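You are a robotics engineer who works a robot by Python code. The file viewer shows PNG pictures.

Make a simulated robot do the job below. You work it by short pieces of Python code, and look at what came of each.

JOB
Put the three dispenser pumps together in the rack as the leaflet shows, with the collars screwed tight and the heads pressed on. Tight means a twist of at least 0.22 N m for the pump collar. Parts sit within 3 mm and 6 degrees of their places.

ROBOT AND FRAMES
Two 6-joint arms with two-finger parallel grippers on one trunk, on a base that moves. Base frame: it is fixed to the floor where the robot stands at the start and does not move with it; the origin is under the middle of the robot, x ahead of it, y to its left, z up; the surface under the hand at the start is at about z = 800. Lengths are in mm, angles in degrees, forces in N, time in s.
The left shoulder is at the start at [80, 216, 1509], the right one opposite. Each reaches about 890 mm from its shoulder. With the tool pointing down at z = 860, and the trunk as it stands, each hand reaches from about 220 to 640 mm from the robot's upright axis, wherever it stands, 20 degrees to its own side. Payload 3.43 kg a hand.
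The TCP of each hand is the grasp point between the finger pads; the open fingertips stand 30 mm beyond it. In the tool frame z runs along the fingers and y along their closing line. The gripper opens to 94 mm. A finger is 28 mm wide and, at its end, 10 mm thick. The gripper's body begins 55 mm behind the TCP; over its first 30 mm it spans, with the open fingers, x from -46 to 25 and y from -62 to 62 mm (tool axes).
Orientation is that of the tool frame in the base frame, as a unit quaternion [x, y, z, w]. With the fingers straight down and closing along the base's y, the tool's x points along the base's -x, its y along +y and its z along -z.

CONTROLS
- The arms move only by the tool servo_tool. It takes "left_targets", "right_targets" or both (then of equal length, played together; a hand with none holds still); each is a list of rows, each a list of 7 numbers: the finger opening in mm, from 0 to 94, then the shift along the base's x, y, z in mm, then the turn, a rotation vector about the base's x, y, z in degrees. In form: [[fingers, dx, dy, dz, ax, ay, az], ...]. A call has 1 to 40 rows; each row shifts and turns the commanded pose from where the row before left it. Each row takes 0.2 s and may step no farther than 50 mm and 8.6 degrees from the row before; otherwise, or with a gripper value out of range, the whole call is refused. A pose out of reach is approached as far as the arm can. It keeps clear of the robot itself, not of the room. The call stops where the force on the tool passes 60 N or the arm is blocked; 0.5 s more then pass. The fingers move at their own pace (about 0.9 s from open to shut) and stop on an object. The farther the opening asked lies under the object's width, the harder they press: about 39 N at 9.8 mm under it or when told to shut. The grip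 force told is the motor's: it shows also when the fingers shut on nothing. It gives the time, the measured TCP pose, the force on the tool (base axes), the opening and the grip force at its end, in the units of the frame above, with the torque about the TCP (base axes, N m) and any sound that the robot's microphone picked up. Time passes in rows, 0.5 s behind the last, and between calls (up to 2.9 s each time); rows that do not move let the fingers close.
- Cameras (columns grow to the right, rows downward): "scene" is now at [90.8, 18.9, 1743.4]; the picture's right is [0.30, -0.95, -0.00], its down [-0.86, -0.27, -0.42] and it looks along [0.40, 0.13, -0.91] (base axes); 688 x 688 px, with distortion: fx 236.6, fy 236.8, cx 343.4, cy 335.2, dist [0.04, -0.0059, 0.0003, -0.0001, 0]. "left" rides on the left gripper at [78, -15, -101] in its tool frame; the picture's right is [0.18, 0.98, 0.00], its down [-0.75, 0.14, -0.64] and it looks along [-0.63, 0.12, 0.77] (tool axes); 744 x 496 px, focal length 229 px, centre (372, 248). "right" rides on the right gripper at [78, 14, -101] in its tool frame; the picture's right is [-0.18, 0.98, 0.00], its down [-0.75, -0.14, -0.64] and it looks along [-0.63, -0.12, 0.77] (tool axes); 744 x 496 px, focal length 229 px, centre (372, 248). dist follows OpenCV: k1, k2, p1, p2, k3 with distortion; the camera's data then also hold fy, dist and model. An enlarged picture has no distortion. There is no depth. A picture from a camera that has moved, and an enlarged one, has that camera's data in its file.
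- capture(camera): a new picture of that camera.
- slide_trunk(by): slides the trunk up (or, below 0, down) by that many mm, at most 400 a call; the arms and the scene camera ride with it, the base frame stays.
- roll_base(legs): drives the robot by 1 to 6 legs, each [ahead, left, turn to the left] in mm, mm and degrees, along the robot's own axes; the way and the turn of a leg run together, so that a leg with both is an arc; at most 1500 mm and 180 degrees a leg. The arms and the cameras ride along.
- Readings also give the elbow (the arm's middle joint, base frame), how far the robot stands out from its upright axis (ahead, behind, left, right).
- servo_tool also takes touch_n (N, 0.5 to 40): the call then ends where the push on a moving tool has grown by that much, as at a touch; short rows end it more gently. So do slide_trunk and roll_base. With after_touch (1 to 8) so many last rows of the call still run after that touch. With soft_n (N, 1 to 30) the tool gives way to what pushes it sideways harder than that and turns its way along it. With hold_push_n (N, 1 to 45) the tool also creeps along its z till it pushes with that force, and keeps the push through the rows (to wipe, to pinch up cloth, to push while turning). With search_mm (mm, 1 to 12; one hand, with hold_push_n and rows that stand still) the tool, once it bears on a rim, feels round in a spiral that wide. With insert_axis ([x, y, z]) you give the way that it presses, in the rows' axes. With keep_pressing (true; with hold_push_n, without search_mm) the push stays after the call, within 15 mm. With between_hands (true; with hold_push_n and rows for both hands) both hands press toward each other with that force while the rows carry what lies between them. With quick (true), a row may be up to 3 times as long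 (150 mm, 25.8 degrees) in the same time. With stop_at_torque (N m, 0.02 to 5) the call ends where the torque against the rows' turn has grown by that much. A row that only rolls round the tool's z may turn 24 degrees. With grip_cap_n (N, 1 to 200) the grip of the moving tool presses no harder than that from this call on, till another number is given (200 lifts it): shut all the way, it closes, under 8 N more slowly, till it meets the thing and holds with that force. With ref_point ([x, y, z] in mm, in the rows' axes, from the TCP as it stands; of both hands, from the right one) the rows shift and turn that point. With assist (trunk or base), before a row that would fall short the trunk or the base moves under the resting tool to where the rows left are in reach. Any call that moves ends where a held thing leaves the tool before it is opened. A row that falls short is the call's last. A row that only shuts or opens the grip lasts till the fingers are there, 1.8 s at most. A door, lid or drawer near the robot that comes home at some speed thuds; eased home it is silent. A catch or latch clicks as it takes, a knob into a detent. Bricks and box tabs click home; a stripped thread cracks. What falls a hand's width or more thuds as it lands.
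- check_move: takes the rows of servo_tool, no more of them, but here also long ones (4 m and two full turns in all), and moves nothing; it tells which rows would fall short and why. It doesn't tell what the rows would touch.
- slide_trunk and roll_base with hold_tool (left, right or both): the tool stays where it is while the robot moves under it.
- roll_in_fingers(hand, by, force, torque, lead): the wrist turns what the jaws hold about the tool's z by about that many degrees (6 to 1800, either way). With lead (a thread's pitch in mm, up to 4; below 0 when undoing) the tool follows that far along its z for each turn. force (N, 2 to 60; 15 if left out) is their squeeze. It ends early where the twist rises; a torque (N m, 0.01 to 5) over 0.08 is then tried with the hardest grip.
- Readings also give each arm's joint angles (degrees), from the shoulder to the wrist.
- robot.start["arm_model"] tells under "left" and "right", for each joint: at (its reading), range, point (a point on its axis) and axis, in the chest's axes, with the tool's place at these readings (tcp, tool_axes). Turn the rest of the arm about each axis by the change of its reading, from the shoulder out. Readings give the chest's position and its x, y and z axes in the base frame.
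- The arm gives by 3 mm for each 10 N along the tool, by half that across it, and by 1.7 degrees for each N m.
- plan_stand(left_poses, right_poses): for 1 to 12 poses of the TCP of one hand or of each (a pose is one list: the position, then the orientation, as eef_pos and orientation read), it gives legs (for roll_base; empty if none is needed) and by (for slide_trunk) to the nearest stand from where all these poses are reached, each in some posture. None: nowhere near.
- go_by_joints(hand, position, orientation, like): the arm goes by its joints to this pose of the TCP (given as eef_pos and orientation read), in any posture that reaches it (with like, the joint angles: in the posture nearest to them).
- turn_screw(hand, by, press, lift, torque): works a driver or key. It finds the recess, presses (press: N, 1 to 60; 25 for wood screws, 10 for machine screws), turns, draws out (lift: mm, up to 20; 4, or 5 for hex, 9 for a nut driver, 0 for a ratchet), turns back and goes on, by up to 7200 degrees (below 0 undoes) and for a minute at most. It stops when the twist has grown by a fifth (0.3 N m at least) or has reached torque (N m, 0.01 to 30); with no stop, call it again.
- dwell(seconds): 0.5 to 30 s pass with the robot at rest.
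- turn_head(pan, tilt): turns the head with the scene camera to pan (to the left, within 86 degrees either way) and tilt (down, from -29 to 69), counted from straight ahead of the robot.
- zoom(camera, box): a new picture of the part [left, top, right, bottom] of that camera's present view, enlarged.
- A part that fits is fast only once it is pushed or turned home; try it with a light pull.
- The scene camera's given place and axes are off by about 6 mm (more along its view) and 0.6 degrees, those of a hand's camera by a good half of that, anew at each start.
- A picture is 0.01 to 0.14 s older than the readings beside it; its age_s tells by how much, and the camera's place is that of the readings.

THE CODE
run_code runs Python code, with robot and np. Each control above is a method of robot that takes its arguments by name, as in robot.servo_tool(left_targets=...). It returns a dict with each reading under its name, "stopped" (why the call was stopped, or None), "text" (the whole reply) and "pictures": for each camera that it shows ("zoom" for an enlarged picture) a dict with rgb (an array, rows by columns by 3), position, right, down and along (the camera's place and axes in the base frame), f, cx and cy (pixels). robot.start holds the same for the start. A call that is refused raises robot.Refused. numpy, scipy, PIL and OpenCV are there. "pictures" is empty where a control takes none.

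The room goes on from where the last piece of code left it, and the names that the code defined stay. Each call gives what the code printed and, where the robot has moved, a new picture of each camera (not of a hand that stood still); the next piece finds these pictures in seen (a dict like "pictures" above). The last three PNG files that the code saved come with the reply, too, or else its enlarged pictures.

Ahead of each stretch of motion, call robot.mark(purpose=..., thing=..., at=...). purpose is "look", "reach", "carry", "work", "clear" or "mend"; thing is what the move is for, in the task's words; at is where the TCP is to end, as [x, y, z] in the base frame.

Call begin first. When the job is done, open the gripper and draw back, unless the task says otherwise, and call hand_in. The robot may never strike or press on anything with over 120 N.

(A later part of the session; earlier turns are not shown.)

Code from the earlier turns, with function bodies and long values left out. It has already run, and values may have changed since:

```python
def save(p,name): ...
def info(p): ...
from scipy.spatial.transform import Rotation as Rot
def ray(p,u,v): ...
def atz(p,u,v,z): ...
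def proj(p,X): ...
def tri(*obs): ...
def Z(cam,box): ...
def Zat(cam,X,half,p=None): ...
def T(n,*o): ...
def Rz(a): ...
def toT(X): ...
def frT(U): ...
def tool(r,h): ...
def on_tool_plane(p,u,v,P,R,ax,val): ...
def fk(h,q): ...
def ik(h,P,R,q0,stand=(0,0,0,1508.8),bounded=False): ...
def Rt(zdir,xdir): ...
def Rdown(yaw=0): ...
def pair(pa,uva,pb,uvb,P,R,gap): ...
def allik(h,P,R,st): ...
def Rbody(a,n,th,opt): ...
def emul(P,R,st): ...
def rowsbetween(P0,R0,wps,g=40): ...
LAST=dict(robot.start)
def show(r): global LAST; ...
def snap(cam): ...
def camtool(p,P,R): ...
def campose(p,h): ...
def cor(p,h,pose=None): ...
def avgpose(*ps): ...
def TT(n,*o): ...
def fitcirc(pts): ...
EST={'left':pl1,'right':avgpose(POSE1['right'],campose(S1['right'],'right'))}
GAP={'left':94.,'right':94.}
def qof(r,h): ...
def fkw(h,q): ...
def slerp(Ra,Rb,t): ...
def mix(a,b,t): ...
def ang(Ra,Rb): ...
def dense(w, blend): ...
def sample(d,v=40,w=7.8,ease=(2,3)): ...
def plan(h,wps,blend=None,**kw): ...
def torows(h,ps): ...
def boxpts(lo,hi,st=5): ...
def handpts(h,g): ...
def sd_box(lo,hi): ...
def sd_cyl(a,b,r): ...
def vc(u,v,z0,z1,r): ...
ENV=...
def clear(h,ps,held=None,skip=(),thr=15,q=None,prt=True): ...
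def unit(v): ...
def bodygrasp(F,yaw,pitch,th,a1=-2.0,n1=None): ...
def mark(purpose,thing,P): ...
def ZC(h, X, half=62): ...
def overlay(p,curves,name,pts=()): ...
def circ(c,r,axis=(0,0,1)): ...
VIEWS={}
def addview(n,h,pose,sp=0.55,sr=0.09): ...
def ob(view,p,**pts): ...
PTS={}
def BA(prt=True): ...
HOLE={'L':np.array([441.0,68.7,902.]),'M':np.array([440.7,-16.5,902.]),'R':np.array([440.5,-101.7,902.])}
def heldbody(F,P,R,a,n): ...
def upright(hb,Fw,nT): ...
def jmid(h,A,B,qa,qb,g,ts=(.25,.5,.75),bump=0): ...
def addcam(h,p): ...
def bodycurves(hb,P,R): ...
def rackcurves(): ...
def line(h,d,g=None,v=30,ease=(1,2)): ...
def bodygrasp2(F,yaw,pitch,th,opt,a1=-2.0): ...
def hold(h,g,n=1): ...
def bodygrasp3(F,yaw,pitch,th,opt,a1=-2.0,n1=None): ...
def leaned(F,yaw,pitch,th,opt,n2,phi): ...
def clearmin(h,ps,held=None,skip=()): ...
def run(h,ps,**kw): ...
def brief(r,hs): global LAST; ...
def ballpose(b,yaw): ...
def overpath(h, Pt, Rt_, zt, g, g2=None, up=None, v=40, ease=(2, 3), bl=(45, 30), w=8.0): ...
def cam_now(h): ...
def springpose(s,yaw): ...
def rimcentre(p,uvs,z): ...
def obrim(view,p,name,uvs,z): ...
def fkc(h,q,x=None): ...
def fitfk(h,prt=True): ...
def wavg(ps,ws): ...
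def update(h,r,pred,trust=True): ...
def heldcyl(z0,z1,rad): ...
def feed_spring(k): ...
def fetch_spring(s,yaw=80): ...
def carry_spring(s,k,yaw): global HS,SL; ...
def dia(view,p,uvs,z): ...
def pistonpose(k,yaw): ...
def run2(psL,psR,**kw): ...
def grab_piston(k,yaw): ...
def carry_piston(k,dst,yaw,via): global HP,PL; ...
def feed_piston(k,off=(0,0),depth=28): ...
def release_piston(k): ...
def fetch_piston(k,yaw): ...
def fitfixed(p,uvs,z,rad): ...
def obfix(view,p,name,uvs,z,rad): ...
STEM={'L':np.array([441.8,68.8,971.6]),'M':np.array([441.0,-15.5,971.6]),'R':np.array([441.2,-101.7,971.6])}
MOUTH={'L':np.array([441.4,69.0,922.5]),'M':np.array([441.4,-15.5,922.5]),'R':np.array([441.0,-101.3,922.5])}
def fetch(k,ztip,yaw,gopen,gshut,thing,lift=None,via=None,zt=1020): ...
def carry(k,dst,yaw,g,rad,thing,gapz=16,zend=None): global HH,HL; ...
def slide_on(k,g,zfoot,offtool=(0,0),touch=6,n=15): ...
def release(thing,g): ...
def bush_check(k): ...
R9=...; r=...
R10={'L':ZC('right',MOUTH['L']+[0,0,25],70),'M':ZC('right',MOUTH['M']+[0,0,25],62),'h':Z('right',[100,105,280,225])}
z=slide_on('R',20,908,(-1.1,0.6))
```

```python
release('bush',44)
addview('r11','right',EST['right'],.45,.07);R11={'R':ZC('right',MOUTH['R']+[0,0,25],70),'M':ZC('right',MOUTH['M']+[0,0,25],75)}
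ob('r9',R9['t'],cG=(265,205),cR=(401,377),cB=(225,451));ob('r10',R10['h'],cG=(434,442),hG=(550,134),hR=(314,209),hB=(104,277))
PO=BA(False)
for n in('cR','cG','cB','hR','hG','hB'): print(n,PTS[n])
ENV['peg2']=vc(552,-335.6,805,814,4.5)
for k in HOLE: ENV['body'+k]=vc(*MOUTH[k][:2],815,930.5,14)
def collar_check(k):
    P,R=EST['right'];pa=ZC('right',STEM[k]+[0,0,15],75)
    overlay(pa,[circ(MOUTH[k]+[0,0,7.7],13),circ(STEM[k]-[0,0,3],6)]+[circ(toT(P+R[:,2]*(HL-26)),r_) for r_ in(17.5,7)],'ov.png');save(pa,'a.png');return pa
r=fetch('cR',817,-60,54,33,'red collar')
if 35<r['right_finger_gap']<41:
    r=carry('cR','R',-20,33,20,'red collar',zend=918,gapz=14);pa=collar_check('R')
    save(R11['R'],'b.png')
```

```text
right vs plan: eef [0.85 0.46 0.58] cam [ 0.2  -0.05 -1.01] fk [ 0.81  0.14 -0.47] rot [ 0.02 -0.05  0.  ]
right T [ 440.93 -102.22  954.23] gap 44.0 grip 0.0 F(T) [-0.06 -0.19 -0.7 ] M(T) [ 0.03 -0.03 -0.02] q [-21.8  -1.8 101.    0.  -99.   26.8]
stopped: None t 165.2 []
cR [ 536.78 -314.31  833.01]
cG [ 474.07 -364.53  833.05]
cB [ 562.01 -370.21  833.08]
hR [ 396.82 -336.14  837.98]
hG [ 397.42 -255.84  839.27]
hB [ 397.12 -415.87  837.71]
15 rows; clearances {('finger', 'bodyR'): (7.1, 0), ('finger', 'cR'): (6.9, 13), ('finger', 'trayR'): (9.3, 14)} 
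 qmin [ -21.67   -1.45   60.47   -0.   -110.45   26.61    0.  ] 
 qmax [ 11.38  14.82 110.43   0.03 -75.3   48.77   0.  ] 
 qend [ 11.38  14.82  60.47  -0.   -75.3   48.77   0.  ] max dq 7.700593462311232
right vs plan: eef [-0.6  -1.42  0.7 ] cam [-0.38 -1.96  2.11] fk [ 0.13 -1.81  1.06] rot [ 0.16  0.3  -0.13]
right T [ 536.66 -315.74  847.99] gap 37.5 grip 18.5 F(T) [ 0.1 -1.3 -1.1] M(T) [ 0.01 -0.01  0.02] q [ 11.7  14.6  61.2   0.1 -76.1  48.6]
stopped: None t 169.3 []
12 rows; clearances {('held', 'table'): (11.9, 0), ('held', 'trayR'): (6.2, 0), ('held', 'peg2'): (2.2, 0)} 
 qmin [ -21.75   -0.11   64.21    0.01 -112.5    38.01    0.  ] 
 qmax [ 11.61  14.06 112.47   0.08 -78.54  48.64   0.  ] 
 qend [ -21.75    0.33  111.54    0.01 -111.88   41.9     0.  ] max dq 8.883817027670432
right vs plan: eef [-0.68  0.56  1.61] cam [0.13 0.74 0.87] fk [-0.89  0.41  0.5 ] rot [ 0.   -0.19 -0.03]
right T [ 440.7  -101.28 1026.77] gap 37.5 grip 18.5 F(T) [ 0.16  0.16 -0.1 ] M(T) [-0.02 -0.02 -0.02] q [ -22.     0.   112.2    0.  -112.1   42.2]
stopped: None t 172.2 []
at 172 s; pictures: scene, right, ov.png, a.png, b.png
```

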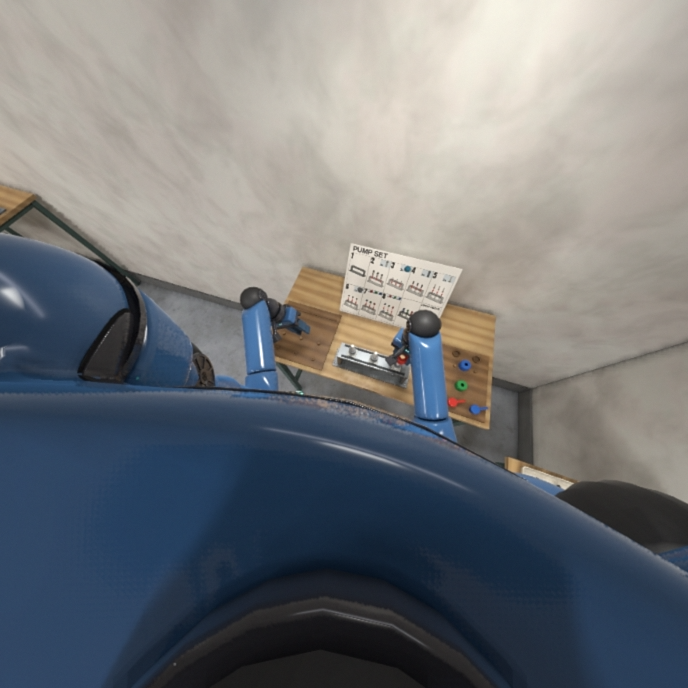

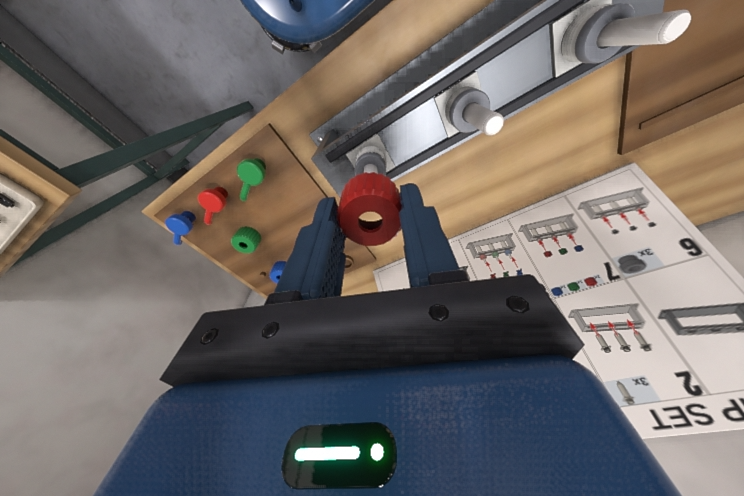

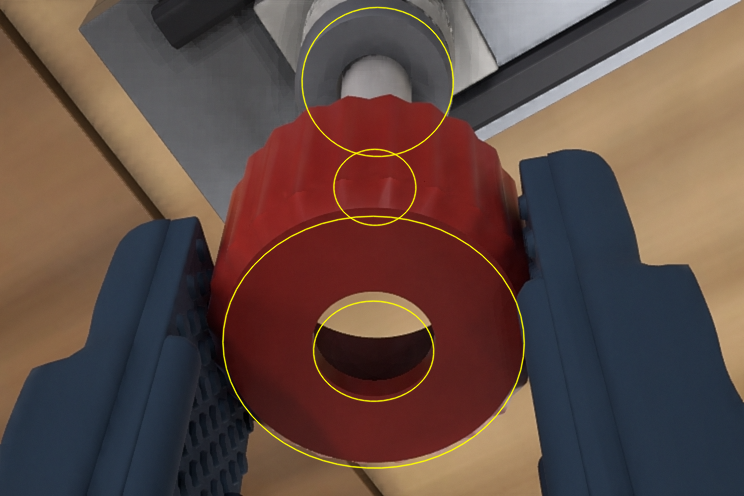

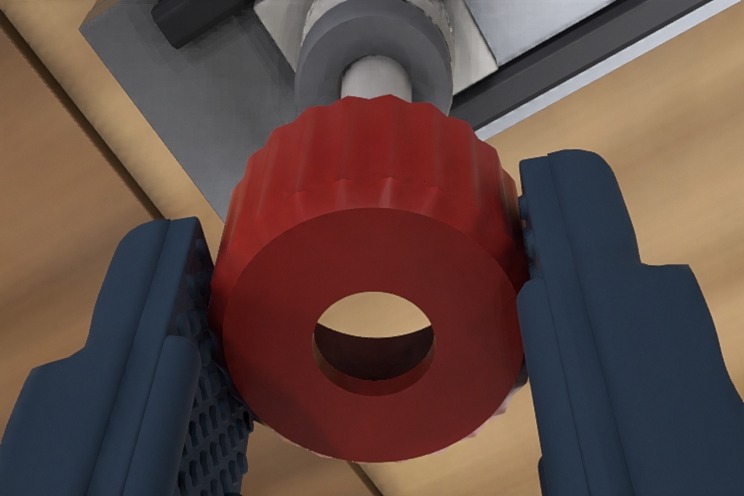

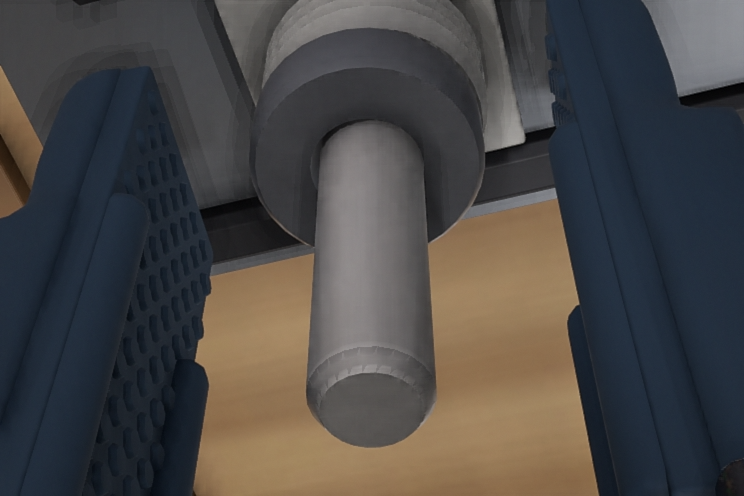

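```python
q=cor(R11['R'],'right',VIEWS['r11'][1]);print(toT(atz(q,372,410,971.6)),fitfixed(q,[(253,160),(484,158),(370,68)],930.2,13))
MOUTH['R']=np.array([440.9,-101.7,922.5])
z=slide_on('R',33,906,(0.9,0),touch=4)
save(ZC('right',MOUTH['R']+[0,0,15],80),'a.png')
```

```text
[ 441.61 -101.3   971.6 ] (array([ 442.34, -101.92]), np.float64(0.41592909173022896))
correct [ 1.24 -0.73  0.  ]
right vs plan: eef [-0.18  0.72 -0.05] cam [ 0.18  0.66 -0.46] fk [ 0.39  0.83 -0.02] rot [-0.01  0.01 -0.07]
right T [ 441.99 -101.38  956.94] gap 37.5 grip 18.1 F(T) [0.  0.  0.8] M(T) [-0.08  0.02  0.01] q [-21.9  -1.5 101.2   0.  -99.6  42.2]
stopped: stopped in row 15 (right hand): the force on the tool changed by as much as was asked; the commanded pose now lies on the row's line, as far along as the tool got t 175.8 []
foot z 916.4527912179499
at 176 s; pictures: scene, right, a.png
```

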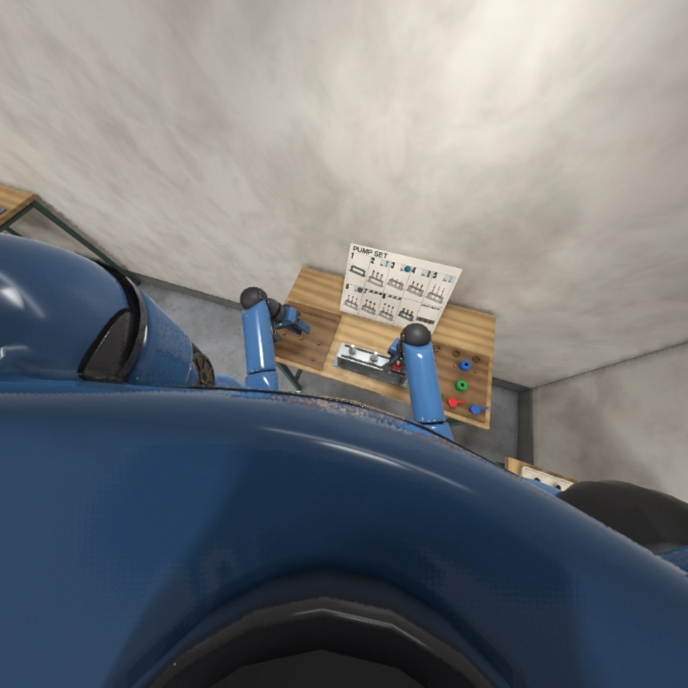

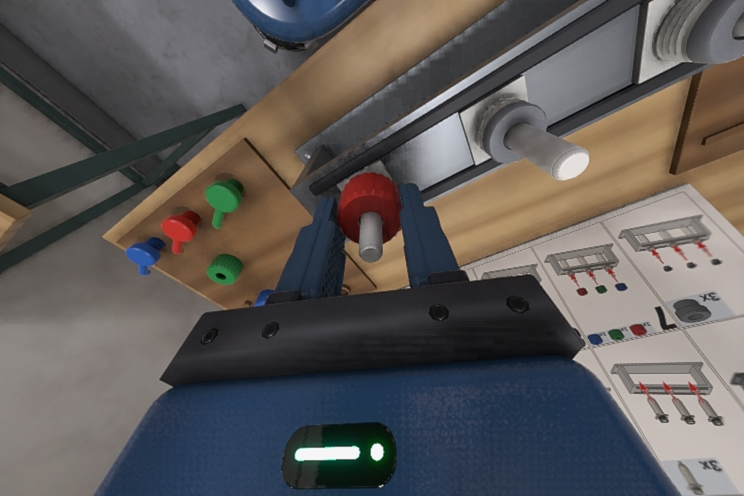

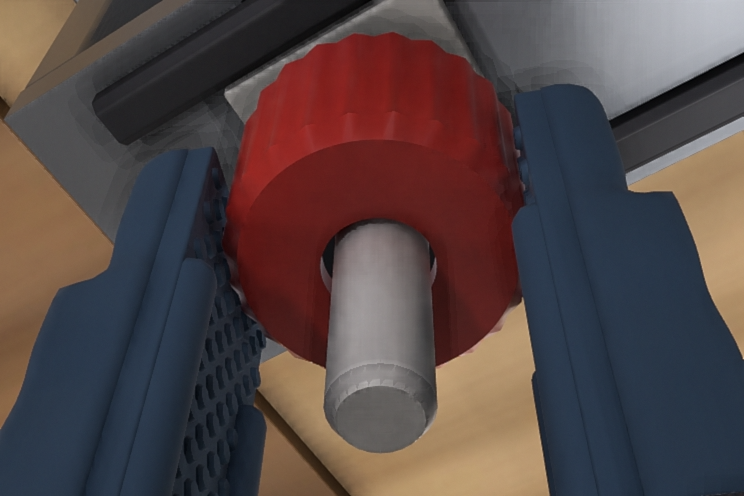

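```python
def resync(h,r):
    q=qof(r,h);e=tool(r,h);update(h,r,wavg([e,fkc(h,q)],[1,2]));GAP[h]=float(r[h+'_finger_gap']);brief(r,[h])
mark('work','red collar',EST['right'][0]-[0,0,9])
r=robot.roll_in_fingers(hand='right',by=1440,force=18,torque=0.3,lead=3)
print(r['text']);resync('right',r)
save(ZC('right',MOUTH['R']+[0,0,15],80),'a.png')
```

```text
time_s: 237.3
left_eef_pos: [337.2, 394.4, 985.2]
left_orientation: [-0.256, 0.933, -0.236, 0.09]
left_ft_force: [-1.2, -0.2, 0.1]
left_mean force: [0.18, 0.07, -0.08]
left_torque: [-0.01, 0.03, -0.02]
left_finger_gap: 28.4
left_grip_force: 0.0
left_joint angles: [29.0, -3.0, 0.0, 103.1, 29.7, -104.3, -10.5]
left_elbow: [64.4, 239.7, 1144.1]
right_eef_pos: [450.6, 42.7, 946.9]
right_orientation: [0.83, 0.558, -0.003, -0.001]
right_ft_force: [-0.4, -0.4, -0.7]
right_mean force: [-0.27, -0.12, -0.16]
right_torque: [0.04, 0.0, 0.03]
right_finger_gap: 57.8
right_grip_force: 0.0
right_joint angles: [-22.0, -1.4, 0.0, 99.5, 0.1, -98.4, 152.8]
right_elbow: [209.2, -163.5, 1143.5]
trunk travel left (down, up): [-840.0, 0.0]
robot x, y, heading: [41.9, -0.5, 18.4]
stands out: [490.0, 389.0, 442.0, 342.0]
chest position: [42.1, -2.6, 1507.9]
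chest axes: [[0.9482, 0.3176, -0.0001], [-0.3176, 0.9482, 0.0], [0.0001, 0.0001, 1.0]]
head pan, tilt: [17.3, 64.9]
fingers rolled: 1010.0
strokes: 7
right vs plan: eef [ 0.16 -0.54 -0.84] cam [ 0.49 -0.79  1.03] fk [ 0.06 -0.07  0.4 ] rot [-0.04 -0.   -0.01]
right T [ 441.21 -100.68  947.95] gap 57.8 grip 0.0 F(T) [-0.51 -0.25 -0.7 ] M(T) [ 0.04 -0.01  0.03] q [-22.   -1.4  99.5   0.1 -98.4 152.8]
stopped: None t 237.3 ['fingers rolled: 1010.0', 'strokes: 7']
at 237 s; pictures: scene, right, a.png
```

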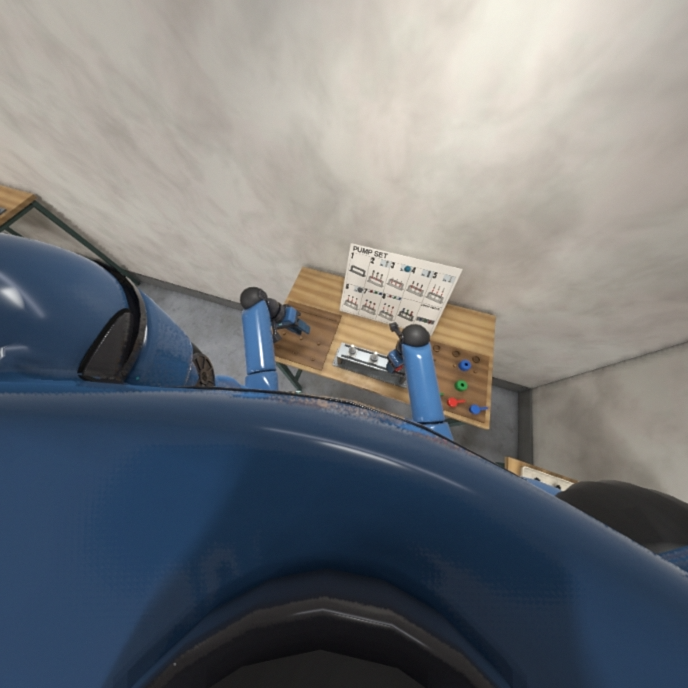

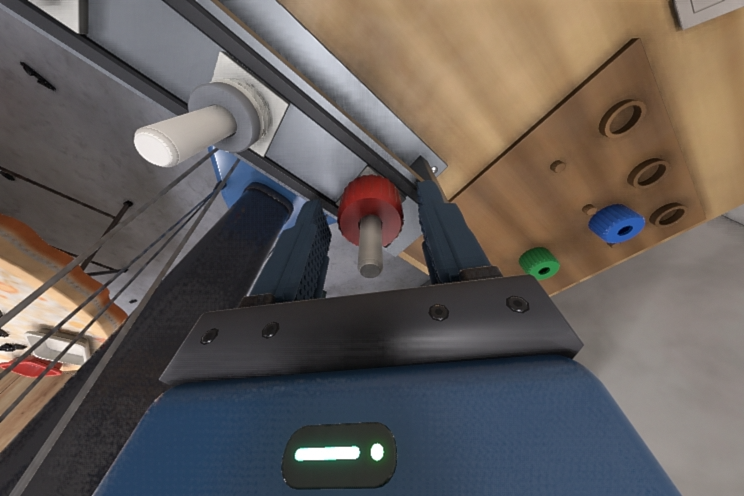

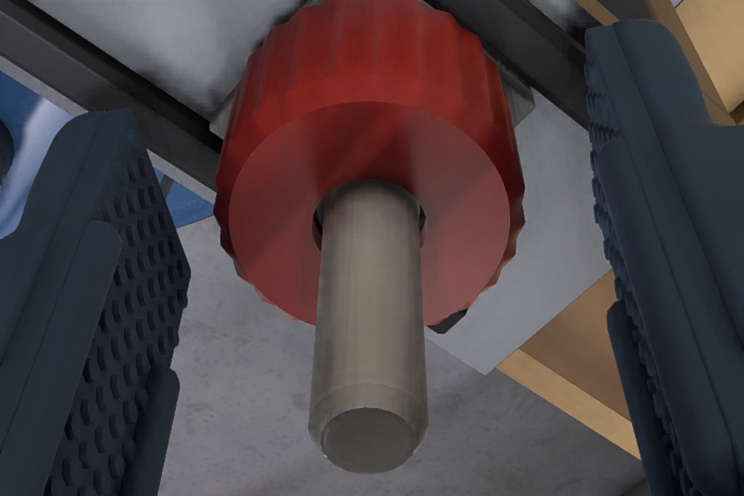

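```python
pa=ZC('right',MOUTH['R']+[0,0,15],80)
for z in(932,933.5,935): print(z,fitcirc([toT(atz(pa,u,v,z)) for u,v in[(229,215),(510,215),(370,102),(270,135),(470,135),(275,305),(465,305)]]))
print({k:v for k,v in r.items() if k not in('text','pictures') and not k.startswith('left')})
mark('work','red collar',EST['right'][0]-[0,0,1])
r=robot.roll_in_fingers(hand='right',by=360,force=18,torque=0.3,lead=3)
print([l for l in r['text'].split('\n') if not l.startswith('left')]);resync('right',r)
save(ZC('right',MOUTH['R']+[0,0,15],80),'a.png')
```

```text
932 (array([ 439.78, -101.96]), np.float64(17.820882378661597), np.float64(0.08187218521515864))
933.5 (array([ 440.59, -101.33]), np.float64(17.581102155650637), np.float64(0.08077059381171998))
935 (array([ 441.41, -100.69]), np.float64(17.341321932646707), np.float64(0.07966900240828353))
{'stopped': None, 'time_s': 237.3, 'right_eef_pos': [450.6, 42.7, 946.9], 'right_orientation': [0.83, 0.558, -0.003, -0.001], 'right_ft_force': [-0.4, -0.4, -0.7], 'right_mean force': [-0.27, -0.12, -0.16], 'right_torque': [0.04, 0.0, 0.03], 'right_finger_gap': 57.8, 'right_grip_force': 0.0, 'right_joint angles': [-22.0, -1.4, 0.0, 99.5, 0.1, -98.4, 152.8], 'right_elbow': [209.2, -163.5, 1143.5], 'trunk travel left (down, up)': [-840.0, 0.0], 'robot x, y, heading': [41.9, -0.5, 18.4], 'stands out': [490.0, 389.0, 442.0, 342.0], 'chest position': [42.1, -2.6, 1507.9], 'chest axes': [[0.9482, 0.3176, -0.0001], [-0.3176, 0.9482, 0.0], [0.0001, 0.0001, 1.0]], 'head pan, tilt': [17.3, 64.9], 'fingers rolled': 1010.0, 'strokes': 7}
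['time_s: 260.8', 'right_eef_pos: [450.8, 42.5, 946.8]', 'right_orientation: [-0.258, 0.966, -0.001, 0.001]', 'right_ft_force: [0.0, 0.4, -1.5]', 'right_mean force: [0.01, -0.16, 0.28]', 'right_torque: [0.01, 0.0, 0.04]', 'right_finger_gap: 58.3', 'right_grip_force: 0.0', 'right_joint angles: [-22.0, -1.5, 0.0, 99.6, -0.1, -98.0, 10.5]', 'right_elbow: [206.5, -164.6, 1144.3]', 'trunk travel left (down, up): [-840.0, 0.0]', 'robot x, y, heading: [41.9, -0.5, 18.4]', 'stands out: [451.0, 389.0, 442.0, 342.0]', 'chest position: [42.2, -2.6, 1507.9]', 'chest axes: [[0.9482, 0.3176, -0.0002], [-0.3176, 0.9482, 0.0], [0.0002, 0.0001, 1.0]]', 'head pan, tilt: [17.3, 64.9]', 'fingers rolled: 93.0', 'strokes: 3', 'stopped: the twist at the wrist rose to the torque asked for']
right vs plan: eef [-0.74 -0.31 -0.86] cam [-0.35  0.72 -0.45] fk [0.29 0.16 0.37] rot [-0.   -0.   -0.02]
right T [ 442.02 -100.74  947.59] gap 58.3 grip 0.0 F(T) [ 0.13  0.38 -1.5 ] M(T) [ 0.01 -0.    0.04] q [-22.   -1.5  99.6  -0.1 -98.   10.5]
stopped: the twist at the wrist rose to the torque asked for t 260.8 ['fingers rolled: 93.0', 'strokes: 3', 'stopped: the twist at the wrist rose to the torque asked for']
at 261 s; pictures: scene, right, a.png
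```

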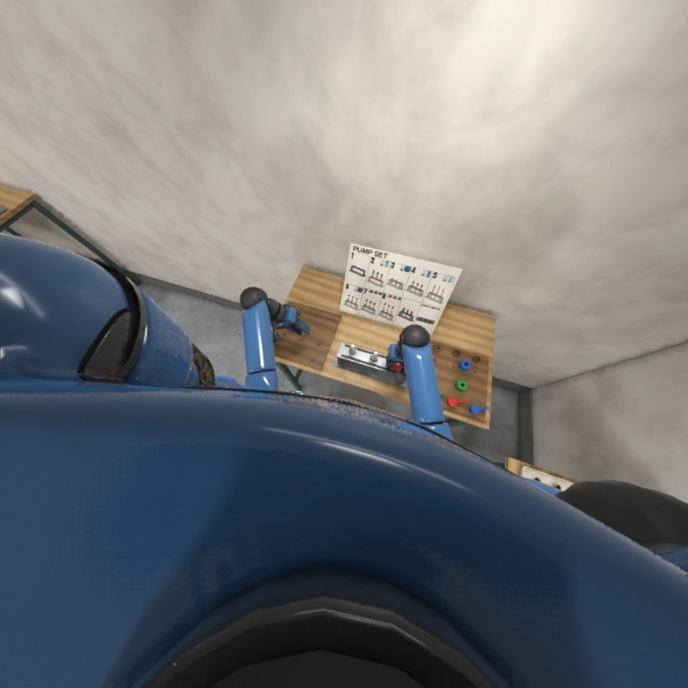

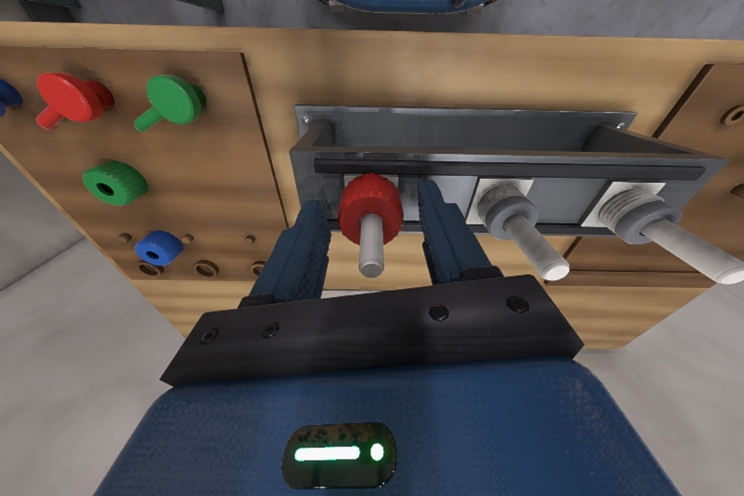

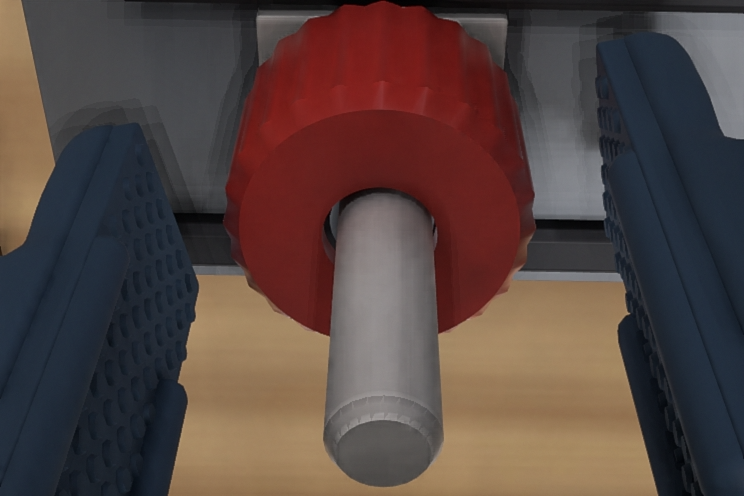

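```python
ENV['bodyR']=vc(*MOUTH['R'][:2],815,934,20)
addview('r12','right',EST['right'],.45,.07);R12={'h':Z('right',[0,50,225,200])}
for k in('hG','hR','hB'):
    d=np.array([np.cos(np.radians(-66)),np.sin(np.radians(-66)),0]);c=np.array([*PTS[k][:2],831]);ENV['n'+k]=sd_cyl(c,c+50*d,6)
def yawof(R): x=toT(R[:,0]);return np.degrees(np.arctan2(-x[1],-x[0]))
print(yawof(EST['right'][1]))
r=fetch('cG',817,100,54,33,'green collar')
if 35<r['right_finger_gap']<41:
    r=carry('cG','M',193,33,20,'green collar',zend=916,gapz=14);pa=collar_check('M')
    save(R12['h'],'b.png')
```

```text
11.63888047359527
18 rows; clearances {('finger', 'bodyR'): (8.5, 0), ('finger', 'cG'): (7.0, 17), ('finger', 'trayR'): (9.3, 17), ('finger', 'nhR'): (12.0, 17)} 
 qmin [ -21.93   -1.45   71.98   -0.13 -110.5  -120.54    0.  ] 
 qmax [ 20.7    6.24 110.97   0.01 -78.23  10.42   0.  ] 
 qend [  20.7     6.24   71.98   -0.01  -78.23 -120.54    0.  ] max dq 13.159458192183507
right vs plan: eef [ 0.75 -0.73  0.8 ] cam [ 0.4  -1.    0.54] fk [ 0.22 -0.79  0.43] rot [-0.16  0.05 -0.02]
right T [ 474.38 -365.2   847.44] gap 38.0 grip 17.1 F(T) [-0.19 -0.25 -0.8 ] M(T) [0.   0.01 0.  ] q [  20.8    5.9   72.7   -0.2  -78.6 -120.6]
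stopped: None t 265.5 []
18 rows; clearances {('held', 'table'): (12.0, 0), ('held', 'trayR'): (6.3, 0)} 
 qmin [ -33.67    0.43   75.29   -0.14 -112.14 -161.81    0.  ] 
 qmax [  20.7     6.46  110.77    0.01  -80.91 -120.5     0.  ] 
 qend [ -33.67    6.46  104.15    0.01 -110.62 -159.18    0.  ] max dq 8.184599233985637
right vs plan: eef [-1.34 -0.03 -0.04] cam [-1.38 -0.86  1.53] fk [-1.09 -0.5   0.26] rot [-0.12  0.16 -0.32]
right T [ 440.01  -15.89 1025.93] gap 38.0 grip 17.9 F(T) [ 0.73 -0.03  0.2 ] M(T) [0.01 0.06 0.  ] q [ -33.8    6.3  104.6    0.  -111.1 -158.7]
stopped: None t 269.5 []
at 269 s; pictures: scene, right, ov.png, a.png, b.png
```

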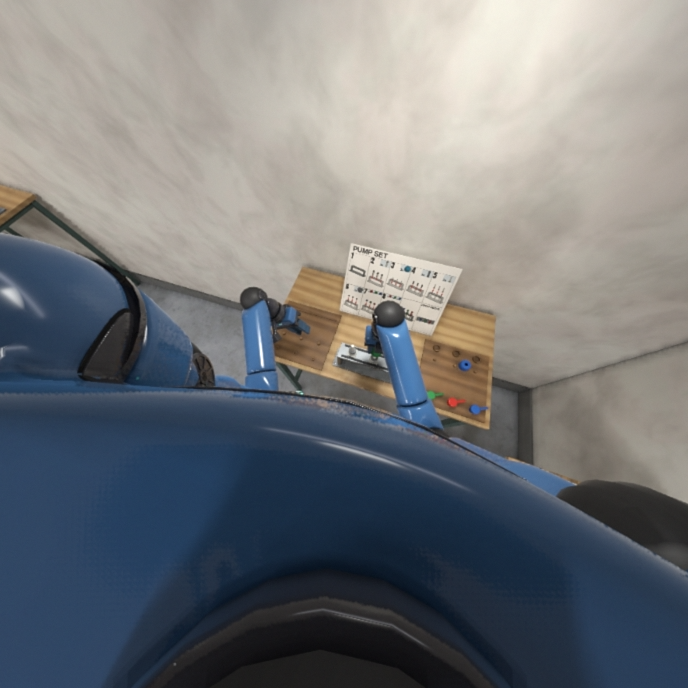

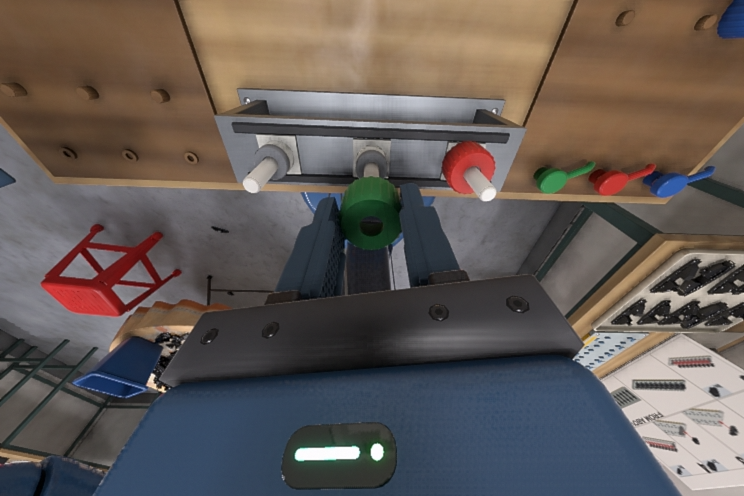

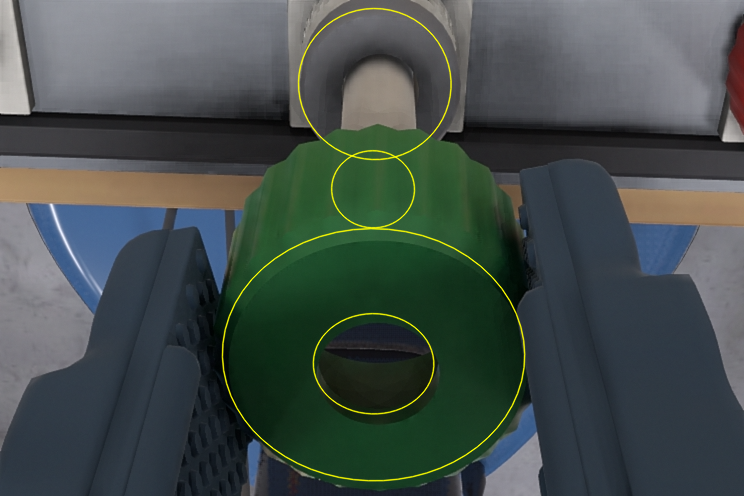

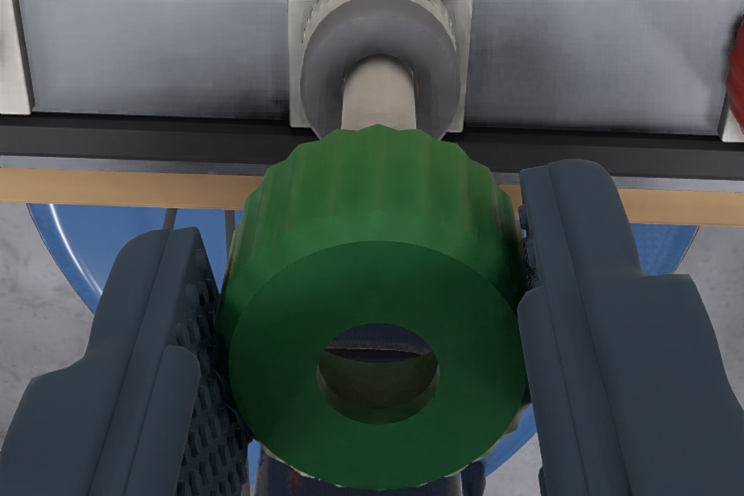

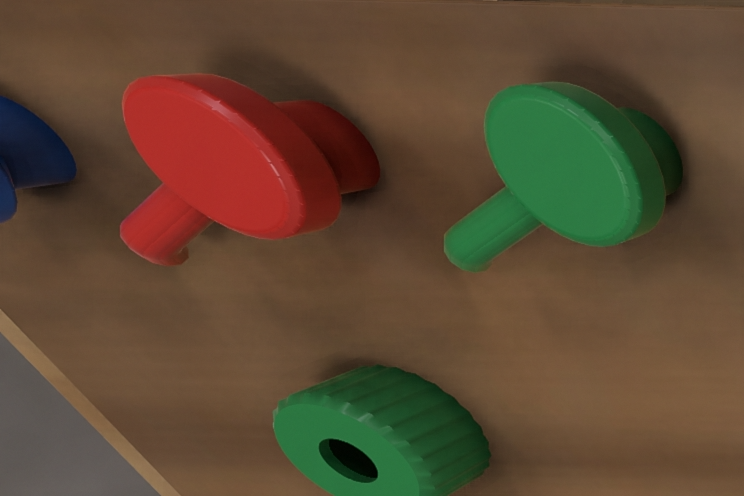

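```python
addview('r13','right',EST['right'],.45,.07);R13={'h':Z('right',[520,120,730,260]),'R':ZC('right',MOUTH['R']+[0,0,25],62),'L':ZC('right',MOUTH['L']+[0,0,25],62)}
def rollsteps(total):
    n=int(np.ceil((abs(total)+24)/23.5));w=np.ones(n);w[0]=.55;w[-1]=.45
    return np.cumsum(w)/w.sum()*total
def turn_stroke(total,g,offtool=(0,0),lead=3.05,torque=0.14):
    P,R=EST['right'];z=R[:,2];c=P+R@np.array([*offtool,0]);ps=[]
    for a in rollsteps(total):
        D=Rot.from_rotvec(z*a,degrees=True).as_matrix();ps.append((c+D@(P-c)+z*lead*a/360,D@R,g))
    q0=qof(LAST,'right')[5];r=run('right',ps,stop_at_torque=torque);print('turned',qof(r,'right')[5]-q0);return r,c+z*lead*total/360
def back_stroke(total,c,gopen=48,g=34.5):
    P,R=EST['right'];z=R[:,2];ps=[(P,R,gopen)];c=np.array([c[0],c[1],P[2]])
    for a in rollsteps(total):
        D=Rot.from_rotvec(-z*a,degrees=True).as_matrix();ps.append((P+(c-P)*a/total,D@R,gopen))
    ps+=[ps[-1],(ps[-1][0],ps[-1][1],g)]
    return run('right',ps)
off=(-1.2,0.1)
z0=slide_on('M',33,906,off,touch=4)
if 914<z0<919:
    mark('work','green collar',EST['right'][0]-[0,0,9])
    r,c=turn_stroke(165-qof(LAST,'right')[5],34.5,off)
    save(ZC('right',MOUTH['M']+[0,0,15],80),'a.png')
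```

```text
correct [2.23 0.82 0.  ]
right vs plan: eef [ 0.47  0.68 -0.01] cam [0.63 0.43 0.31] fk [ 0.08  0.04 -0.6 ] rot [-0.03  0.08 -0.06]
right T [442.65 -14.85 956.99] gap 38.0 grip 18.2 F(T) [-0.19  0.38  1.2 ] M(T) [ 0.03  0.02 -0.02] q [ -33.7    5.2   93.4    0.   -98.9 -158.8]
stopped: stopped in row 16 (right hand): the force on the tool changed by as much as was asked; the commanded pose now lies on the row's line, as far along as the tool got t 273.1 []
foot z 917.0501762652372
right vs plan: eef [ 0.17 -0.08 -0.14] cam [-1.05  0.22 -0.63] fk [-0.36  0.31 -0.55] rot [ 0.04 -0.13  0.23]
right T [441.88 -14.08 953.85] gap 38.0 grip 12.5 F(T) [ 0.07 -0.76  1.  ] M(T) [-0.03 -0.01  0.05] q [-33.9   5.1  93.    0.  -98.2 165. ]
stopped: None t 276.5 []
turned 323.8
at 277 s; pictures: scene, right, a.png
```

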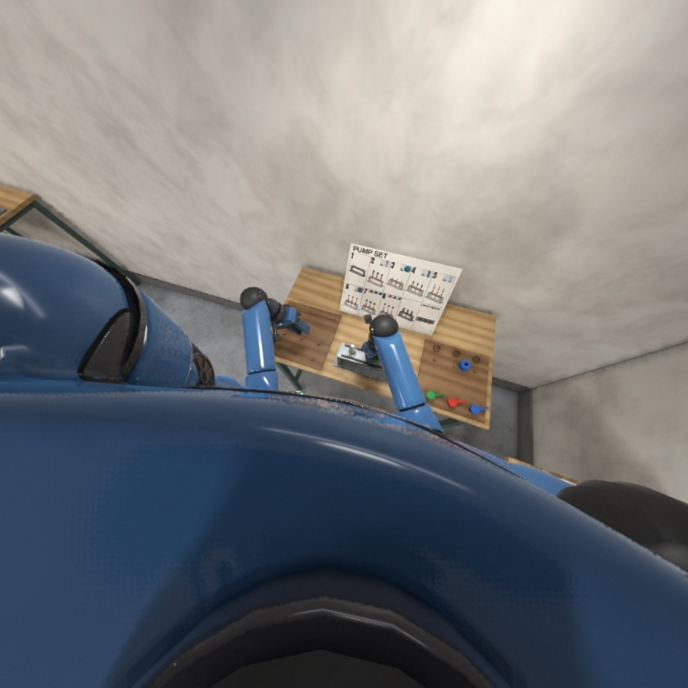

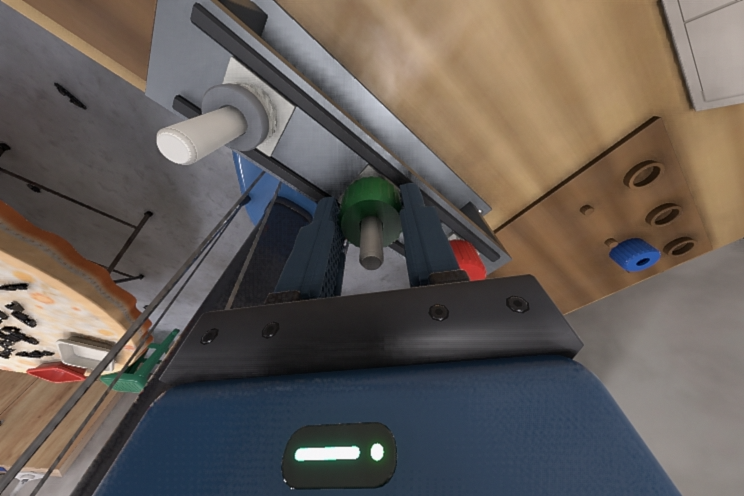

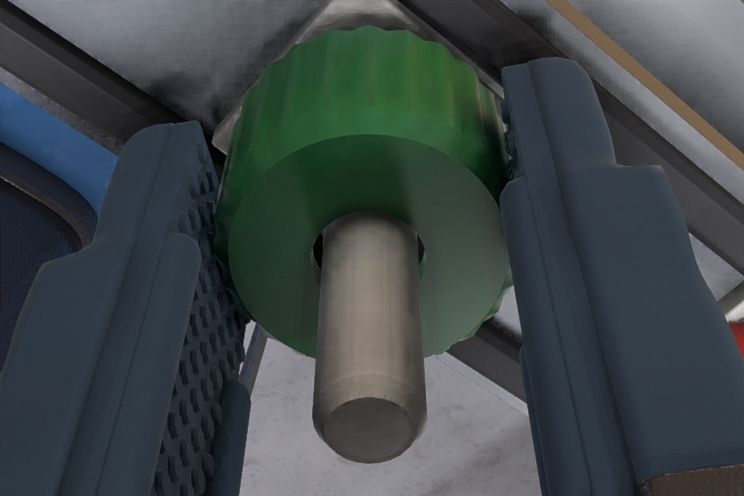

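```python
def finish_collar(k,thing,c,n=2):
    for i in range(n):
        r=back_stroke(qof(LAST,'right')[5]+165,c)
        r,c=turn_stroke(165-qof(LAST,'right')[5],34.5)
        if r['stopped'] is not None or np.linalg.norm(r['right_ft_force'])>8: print('early stop');return None
    print('foot z',toT(EST['right'][0])[2]-HL)
    mark('work',thing,EST['right'][0]-[0,0,1])
    r=robot.roll_in_fingers(hand='right',by=360,force=18,torque=0.3,lead=3);resync('right',r);return r
def collar_top(k,name='a.png'):
    pa=ZC('right',MOUTH[k]+[0,0,15],80);overlay(pa,[circ([*toT(EST['right'][0])[:2],933.4],17.55)],name);return pa
r=finish_collar('M','green collar',c)
pa=collar_top('M');print('foot z',toT(EST['right'][0])[2]-HL)
```

```text
right vs plan: eef [ 1.39  1.15 -1.55] cam [-1.38  1.83 -1.75] fk [ 0.42  0.82 -0.87] rot [ 0.42  0.11 -0.1 ]
right T [441.68 -14.31 952.86] gap 37.5 grip 9.9 F(T) [-0.35 -0.1   0.7 ] M(T) [ 0.01 -0.   -0.02] q [ -33.6    5.    93.     0.4  -98.  -165.2]
stopped: None t 281.5 []
right vs plan: eef [-0.34 -0.    0.84] cam [ 0.04 -0.64  0.55] fk [-0.03 -0.39  0.15] rot [-0.16  0.    0.12]
right T [441.6  -14.59 950.38] gap 37.5 grip 10.3 F(T) [0.09 0.28 0.2 ] M(T) [0.01 0.04 0.04] q [-33.7   5.   92.5   0.2 -97.6 165. ]
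stopped: None t 285.1 []
turned 330.2
right vs plan: eef [-0.18  0.15  0.12] cam [-1.04 -0.39 -1.19] fk [ 0.23  0.25 -0.07] rot [-0.27 -0.13  0.11]
right T [441.55 -14.22 950.15] gap 37.2 grip 9.3 F(T) [0.22 0.66 0.6 ] M(T) [-0.01  0.03 -0.03] q [ -33.9    5.1   92.4   -0.1  -97.6 -164.9]
stopped: None t 289.6 []
right vs plan: eef [ 0.29 -0.77 -0.36] cam [-1.09 -0.84 -0.7 ] fk [ 0.46 -0.22  0.13] rot [ 0.19  0.13 -0.18]
right T [441.61 -14.62 947.23] gap 36.9 grip 9.5 F(T) [-1.17 -0.35  0.5 ] M(T) [-0.06  0.03  0.02] q [-33.7   5.1  91.9   0.2 -97.1 165. ]
stopped: None t 293.2 []
turned 329.9
foot z 907.2885284518413
right vs plan: eef [ 0.09  0.45 -0.08] cam [0.4  0.7  0.39] fk [-0.03 -0.17  0.05] rot [ 0.01 -0.01 -0.01]
right T [441.51 -15.32 946.05] gap 55.9 grip 0.1 F(T) [ 0.76 -0.57  0.2 ] M(T) [-0.03 -0.03  0.01] q [-33.7   4.8  92.    0.1 -96.8  57.3]
stopped: the twist at the wrist rose to the torque asked for t 317.4 ['fingers rolled: 130.0', 'strokes: 3', 'stopped: the twist at the wrist rose to the torque asked for']
foot z 906.1154237767901
at 317 s; pictures: scene, right, a.png
```

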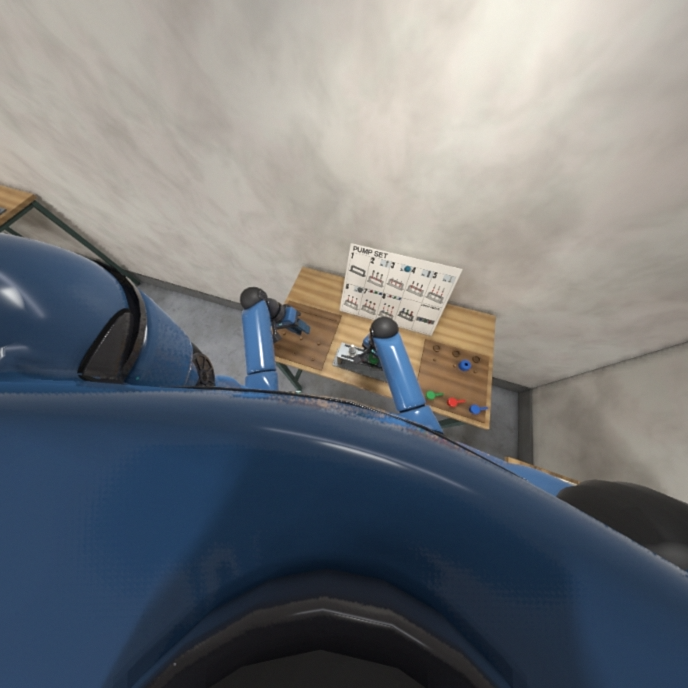

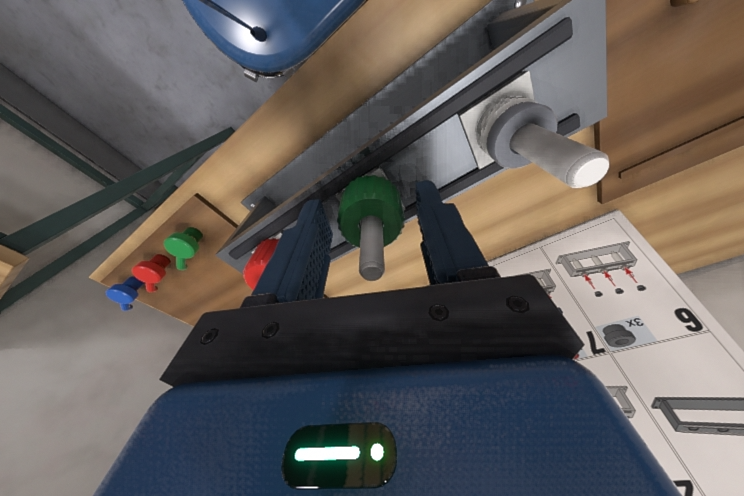

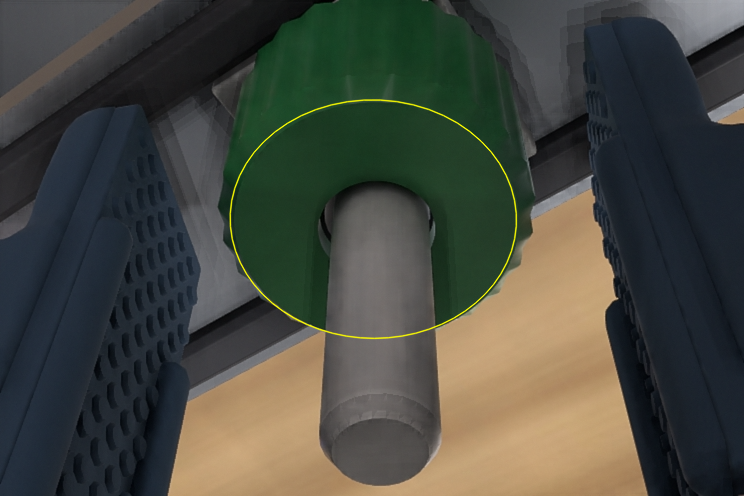

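```python
ENV['bodyM']=vc(*MOUTH['M'][:2],815,934,20)
addview('r14','right',EST['right'],.45,.07);R14={'L':ZC('right',MOUTH['L']+[0,0,25],85),'M':pa}
def fetch2(k,ztip,yaw,gopen,gshut,thing,zt=1020,shut=True,dz=0):
    Pg=frT([*PTS[k][:2],ztip+30+dz]);Rg=Rdown(yaw);P0,R0=EST['right'];T0=toT(P0);g0=GAP['right'];y0=yawof(R0);y0+=360*round((yaw-y0)/360) if abs(yaw-y0)>200 else 0
    pts=[[*T0[:2],max(zt,T0[2])],[(T0[0]+PTS[k][0])/2 if T0[1]<-60 else 470,min(T0[1]-50,-175),zt-5],[*PTS[k][:2],ztip+30+75],[*PTS[k][:2],ztip+30+18]]
    L=np.cumsum([0]+[np.linalg.norm(np.subtract(a,b)) for a,b in zip(pts,pts[1:])]);fr=np.minimum(L/(L[2]+20),1)
    w=[(frT(p),Rdown(y0+(yaw-y0)*f) if i else R0,gopen if i else g0) for i,(p,f) in enumerate(zip(pts,fr))]
    if dz<15: w.append((Pg,Rg,gopen))
    else: w[-1]=(Pg,Rg,gopen)
    ps=plan('right',w,blend=[12,60,45,5,0][:len(w)],v=42,w=8.3,ease=(2,4))
    Q=clear('right',ps,thr=12);assert Q[:,4].min()>-114 and Q[:,6].max()<.5 and np.abs(Q[:,5]).max()<169
    assert clearmin('right',ps,skip=(k,'n'+k))>2.0
    mark('reach',thing,Pg-[0,0,dz]);return run('right',ps+([(Pg,Rg,gopen),(Pg,Rg,gshut)] if shut else []))
def carry2(k,dst,yaw,g,rad,thing,gapz=14,zend=916,held=None):
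    global HL,HH
    HL=toT(EST['right'][0])[2]-807.5;HH=heldcyl(HL-26,HL,rad) if held is None else held;del ENV[k];ENV.pop('n'+k,None)
    P0,R0=EST['right'];y0=yawof(R0);y0+=360*round((yaw-y0)/360) if abs(yaw-y0)>200 else 0
    Pt=frT(STEM[dst]+[0,0,HL+gapz]);zt=toT(Pt)[2]
    pts=[P0+[0,0,40],P0+[0,0,115],frT([465,-190,zt+3]),Pt+frT([3,-22,3]),Pt]
    L=np.cumsum([0]+[np.linalg.norm(a-b) for a,b in zip(pts,pts[1:])]);fr=np.minimum(L/L[3],1)
    w=[(p,Rdown(y0+(yaw-y0)*f) if i else R0,g) for i,(p,f) in enumerate(zip(pts,fr))]
    ps=plan('right',w,blend=[10,55,50,20,0],v=40,w=8.3,ease=(2,4))
    Q=clear('right',ps,held=HH,thr=14);assert Q[:,4].min()>-114.5 and Q[:,6].max()<.5 and np.abs(Q[:,5]).max()<169
    assert clearmin('right',ps[2:],HH)>8
    mark('carry',thing,frT([*STEM[dst][:2],zend+HL]));return run('right',ps)
r=fetch2('cB',817.3,92,54,33,'blue collar')
if 35<r['right_finger_gap']<41:
    r=carry2('cB','L',206,33,20,'blue collar');pa=collar_check('L')
    save(R14['L'],'b.png')
```

```text
20 rows; clearances {('finger', 'bodyM'): (7.7, 0), ('finger', 'cB'): (6.7, 19), ('finger', 'spB'): (7.1, 19), ('finger', 'trayR'): (9.6, 19)} 
 qmin [ -33.58    1.45   47.94   -0.01 -109.98 -109.39    0.  ] 
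 qmax [ 17.54  23.1  108.26   0.12 -71.05  57.12   0.  ] 
 qend [  17.54   23.1    47.94   -0.01  -71.05 -109.39    0.  ] max dq 12.532228557500776
right vs plan: eef [0.29 0.66 0.6 ] cam [-0.21  1.76 -0.14] fk [ 0.27  0.27 -0.72] rot [-0.07 -0.05  0.14]
right T [ 562.15 -369.64  847.06] gap 37.7 grip 17.3 F(T) [-0.32 -0.32 -0.4 ] M(T) [-0.02  0.01 -0.01] q [  17.6   22.6   48.8   -0.1  -71.3 -109.5]
stopped: None t 322.5 []
19 rows; clearances {('held', 'table'): (11.8, 0), ('held', 'trayR'): (6.1, 0), ('held', 'peg2'): (11.2, 0)} 
 qmin [ -42.75    1.14   52.54   -0.05 -112.11 -164.43    0.  ] 
 qmax [  17.46   21.75  110.96    0.01  -74.24 -109.4     0.  ] 
 qend [ -42.75   14.63   93.24    0.01 -107.87 -163.09    0.  ] max dq 9.201351646239353
right vs plan: eef [-0.13  0.74 -0.46] cam [-0.18  0.6   0.79] fk [-0.13  0.44  0.21] rot [-0.11 -0.04  0.23]
right T [ 441.69   69.24 1025.31] gap 37.7 grip 17.5 F(T) [ 0.35  0.41 -0.4 ] M(T) [-0.01  0.01  0.02] q [ -42.9   14.6   93.5   -0.1 -108.1 -163.1]
stopped: None t 326.7 []
at 327 s; pictures: scene, right, ov.png, a.png, b.png
```

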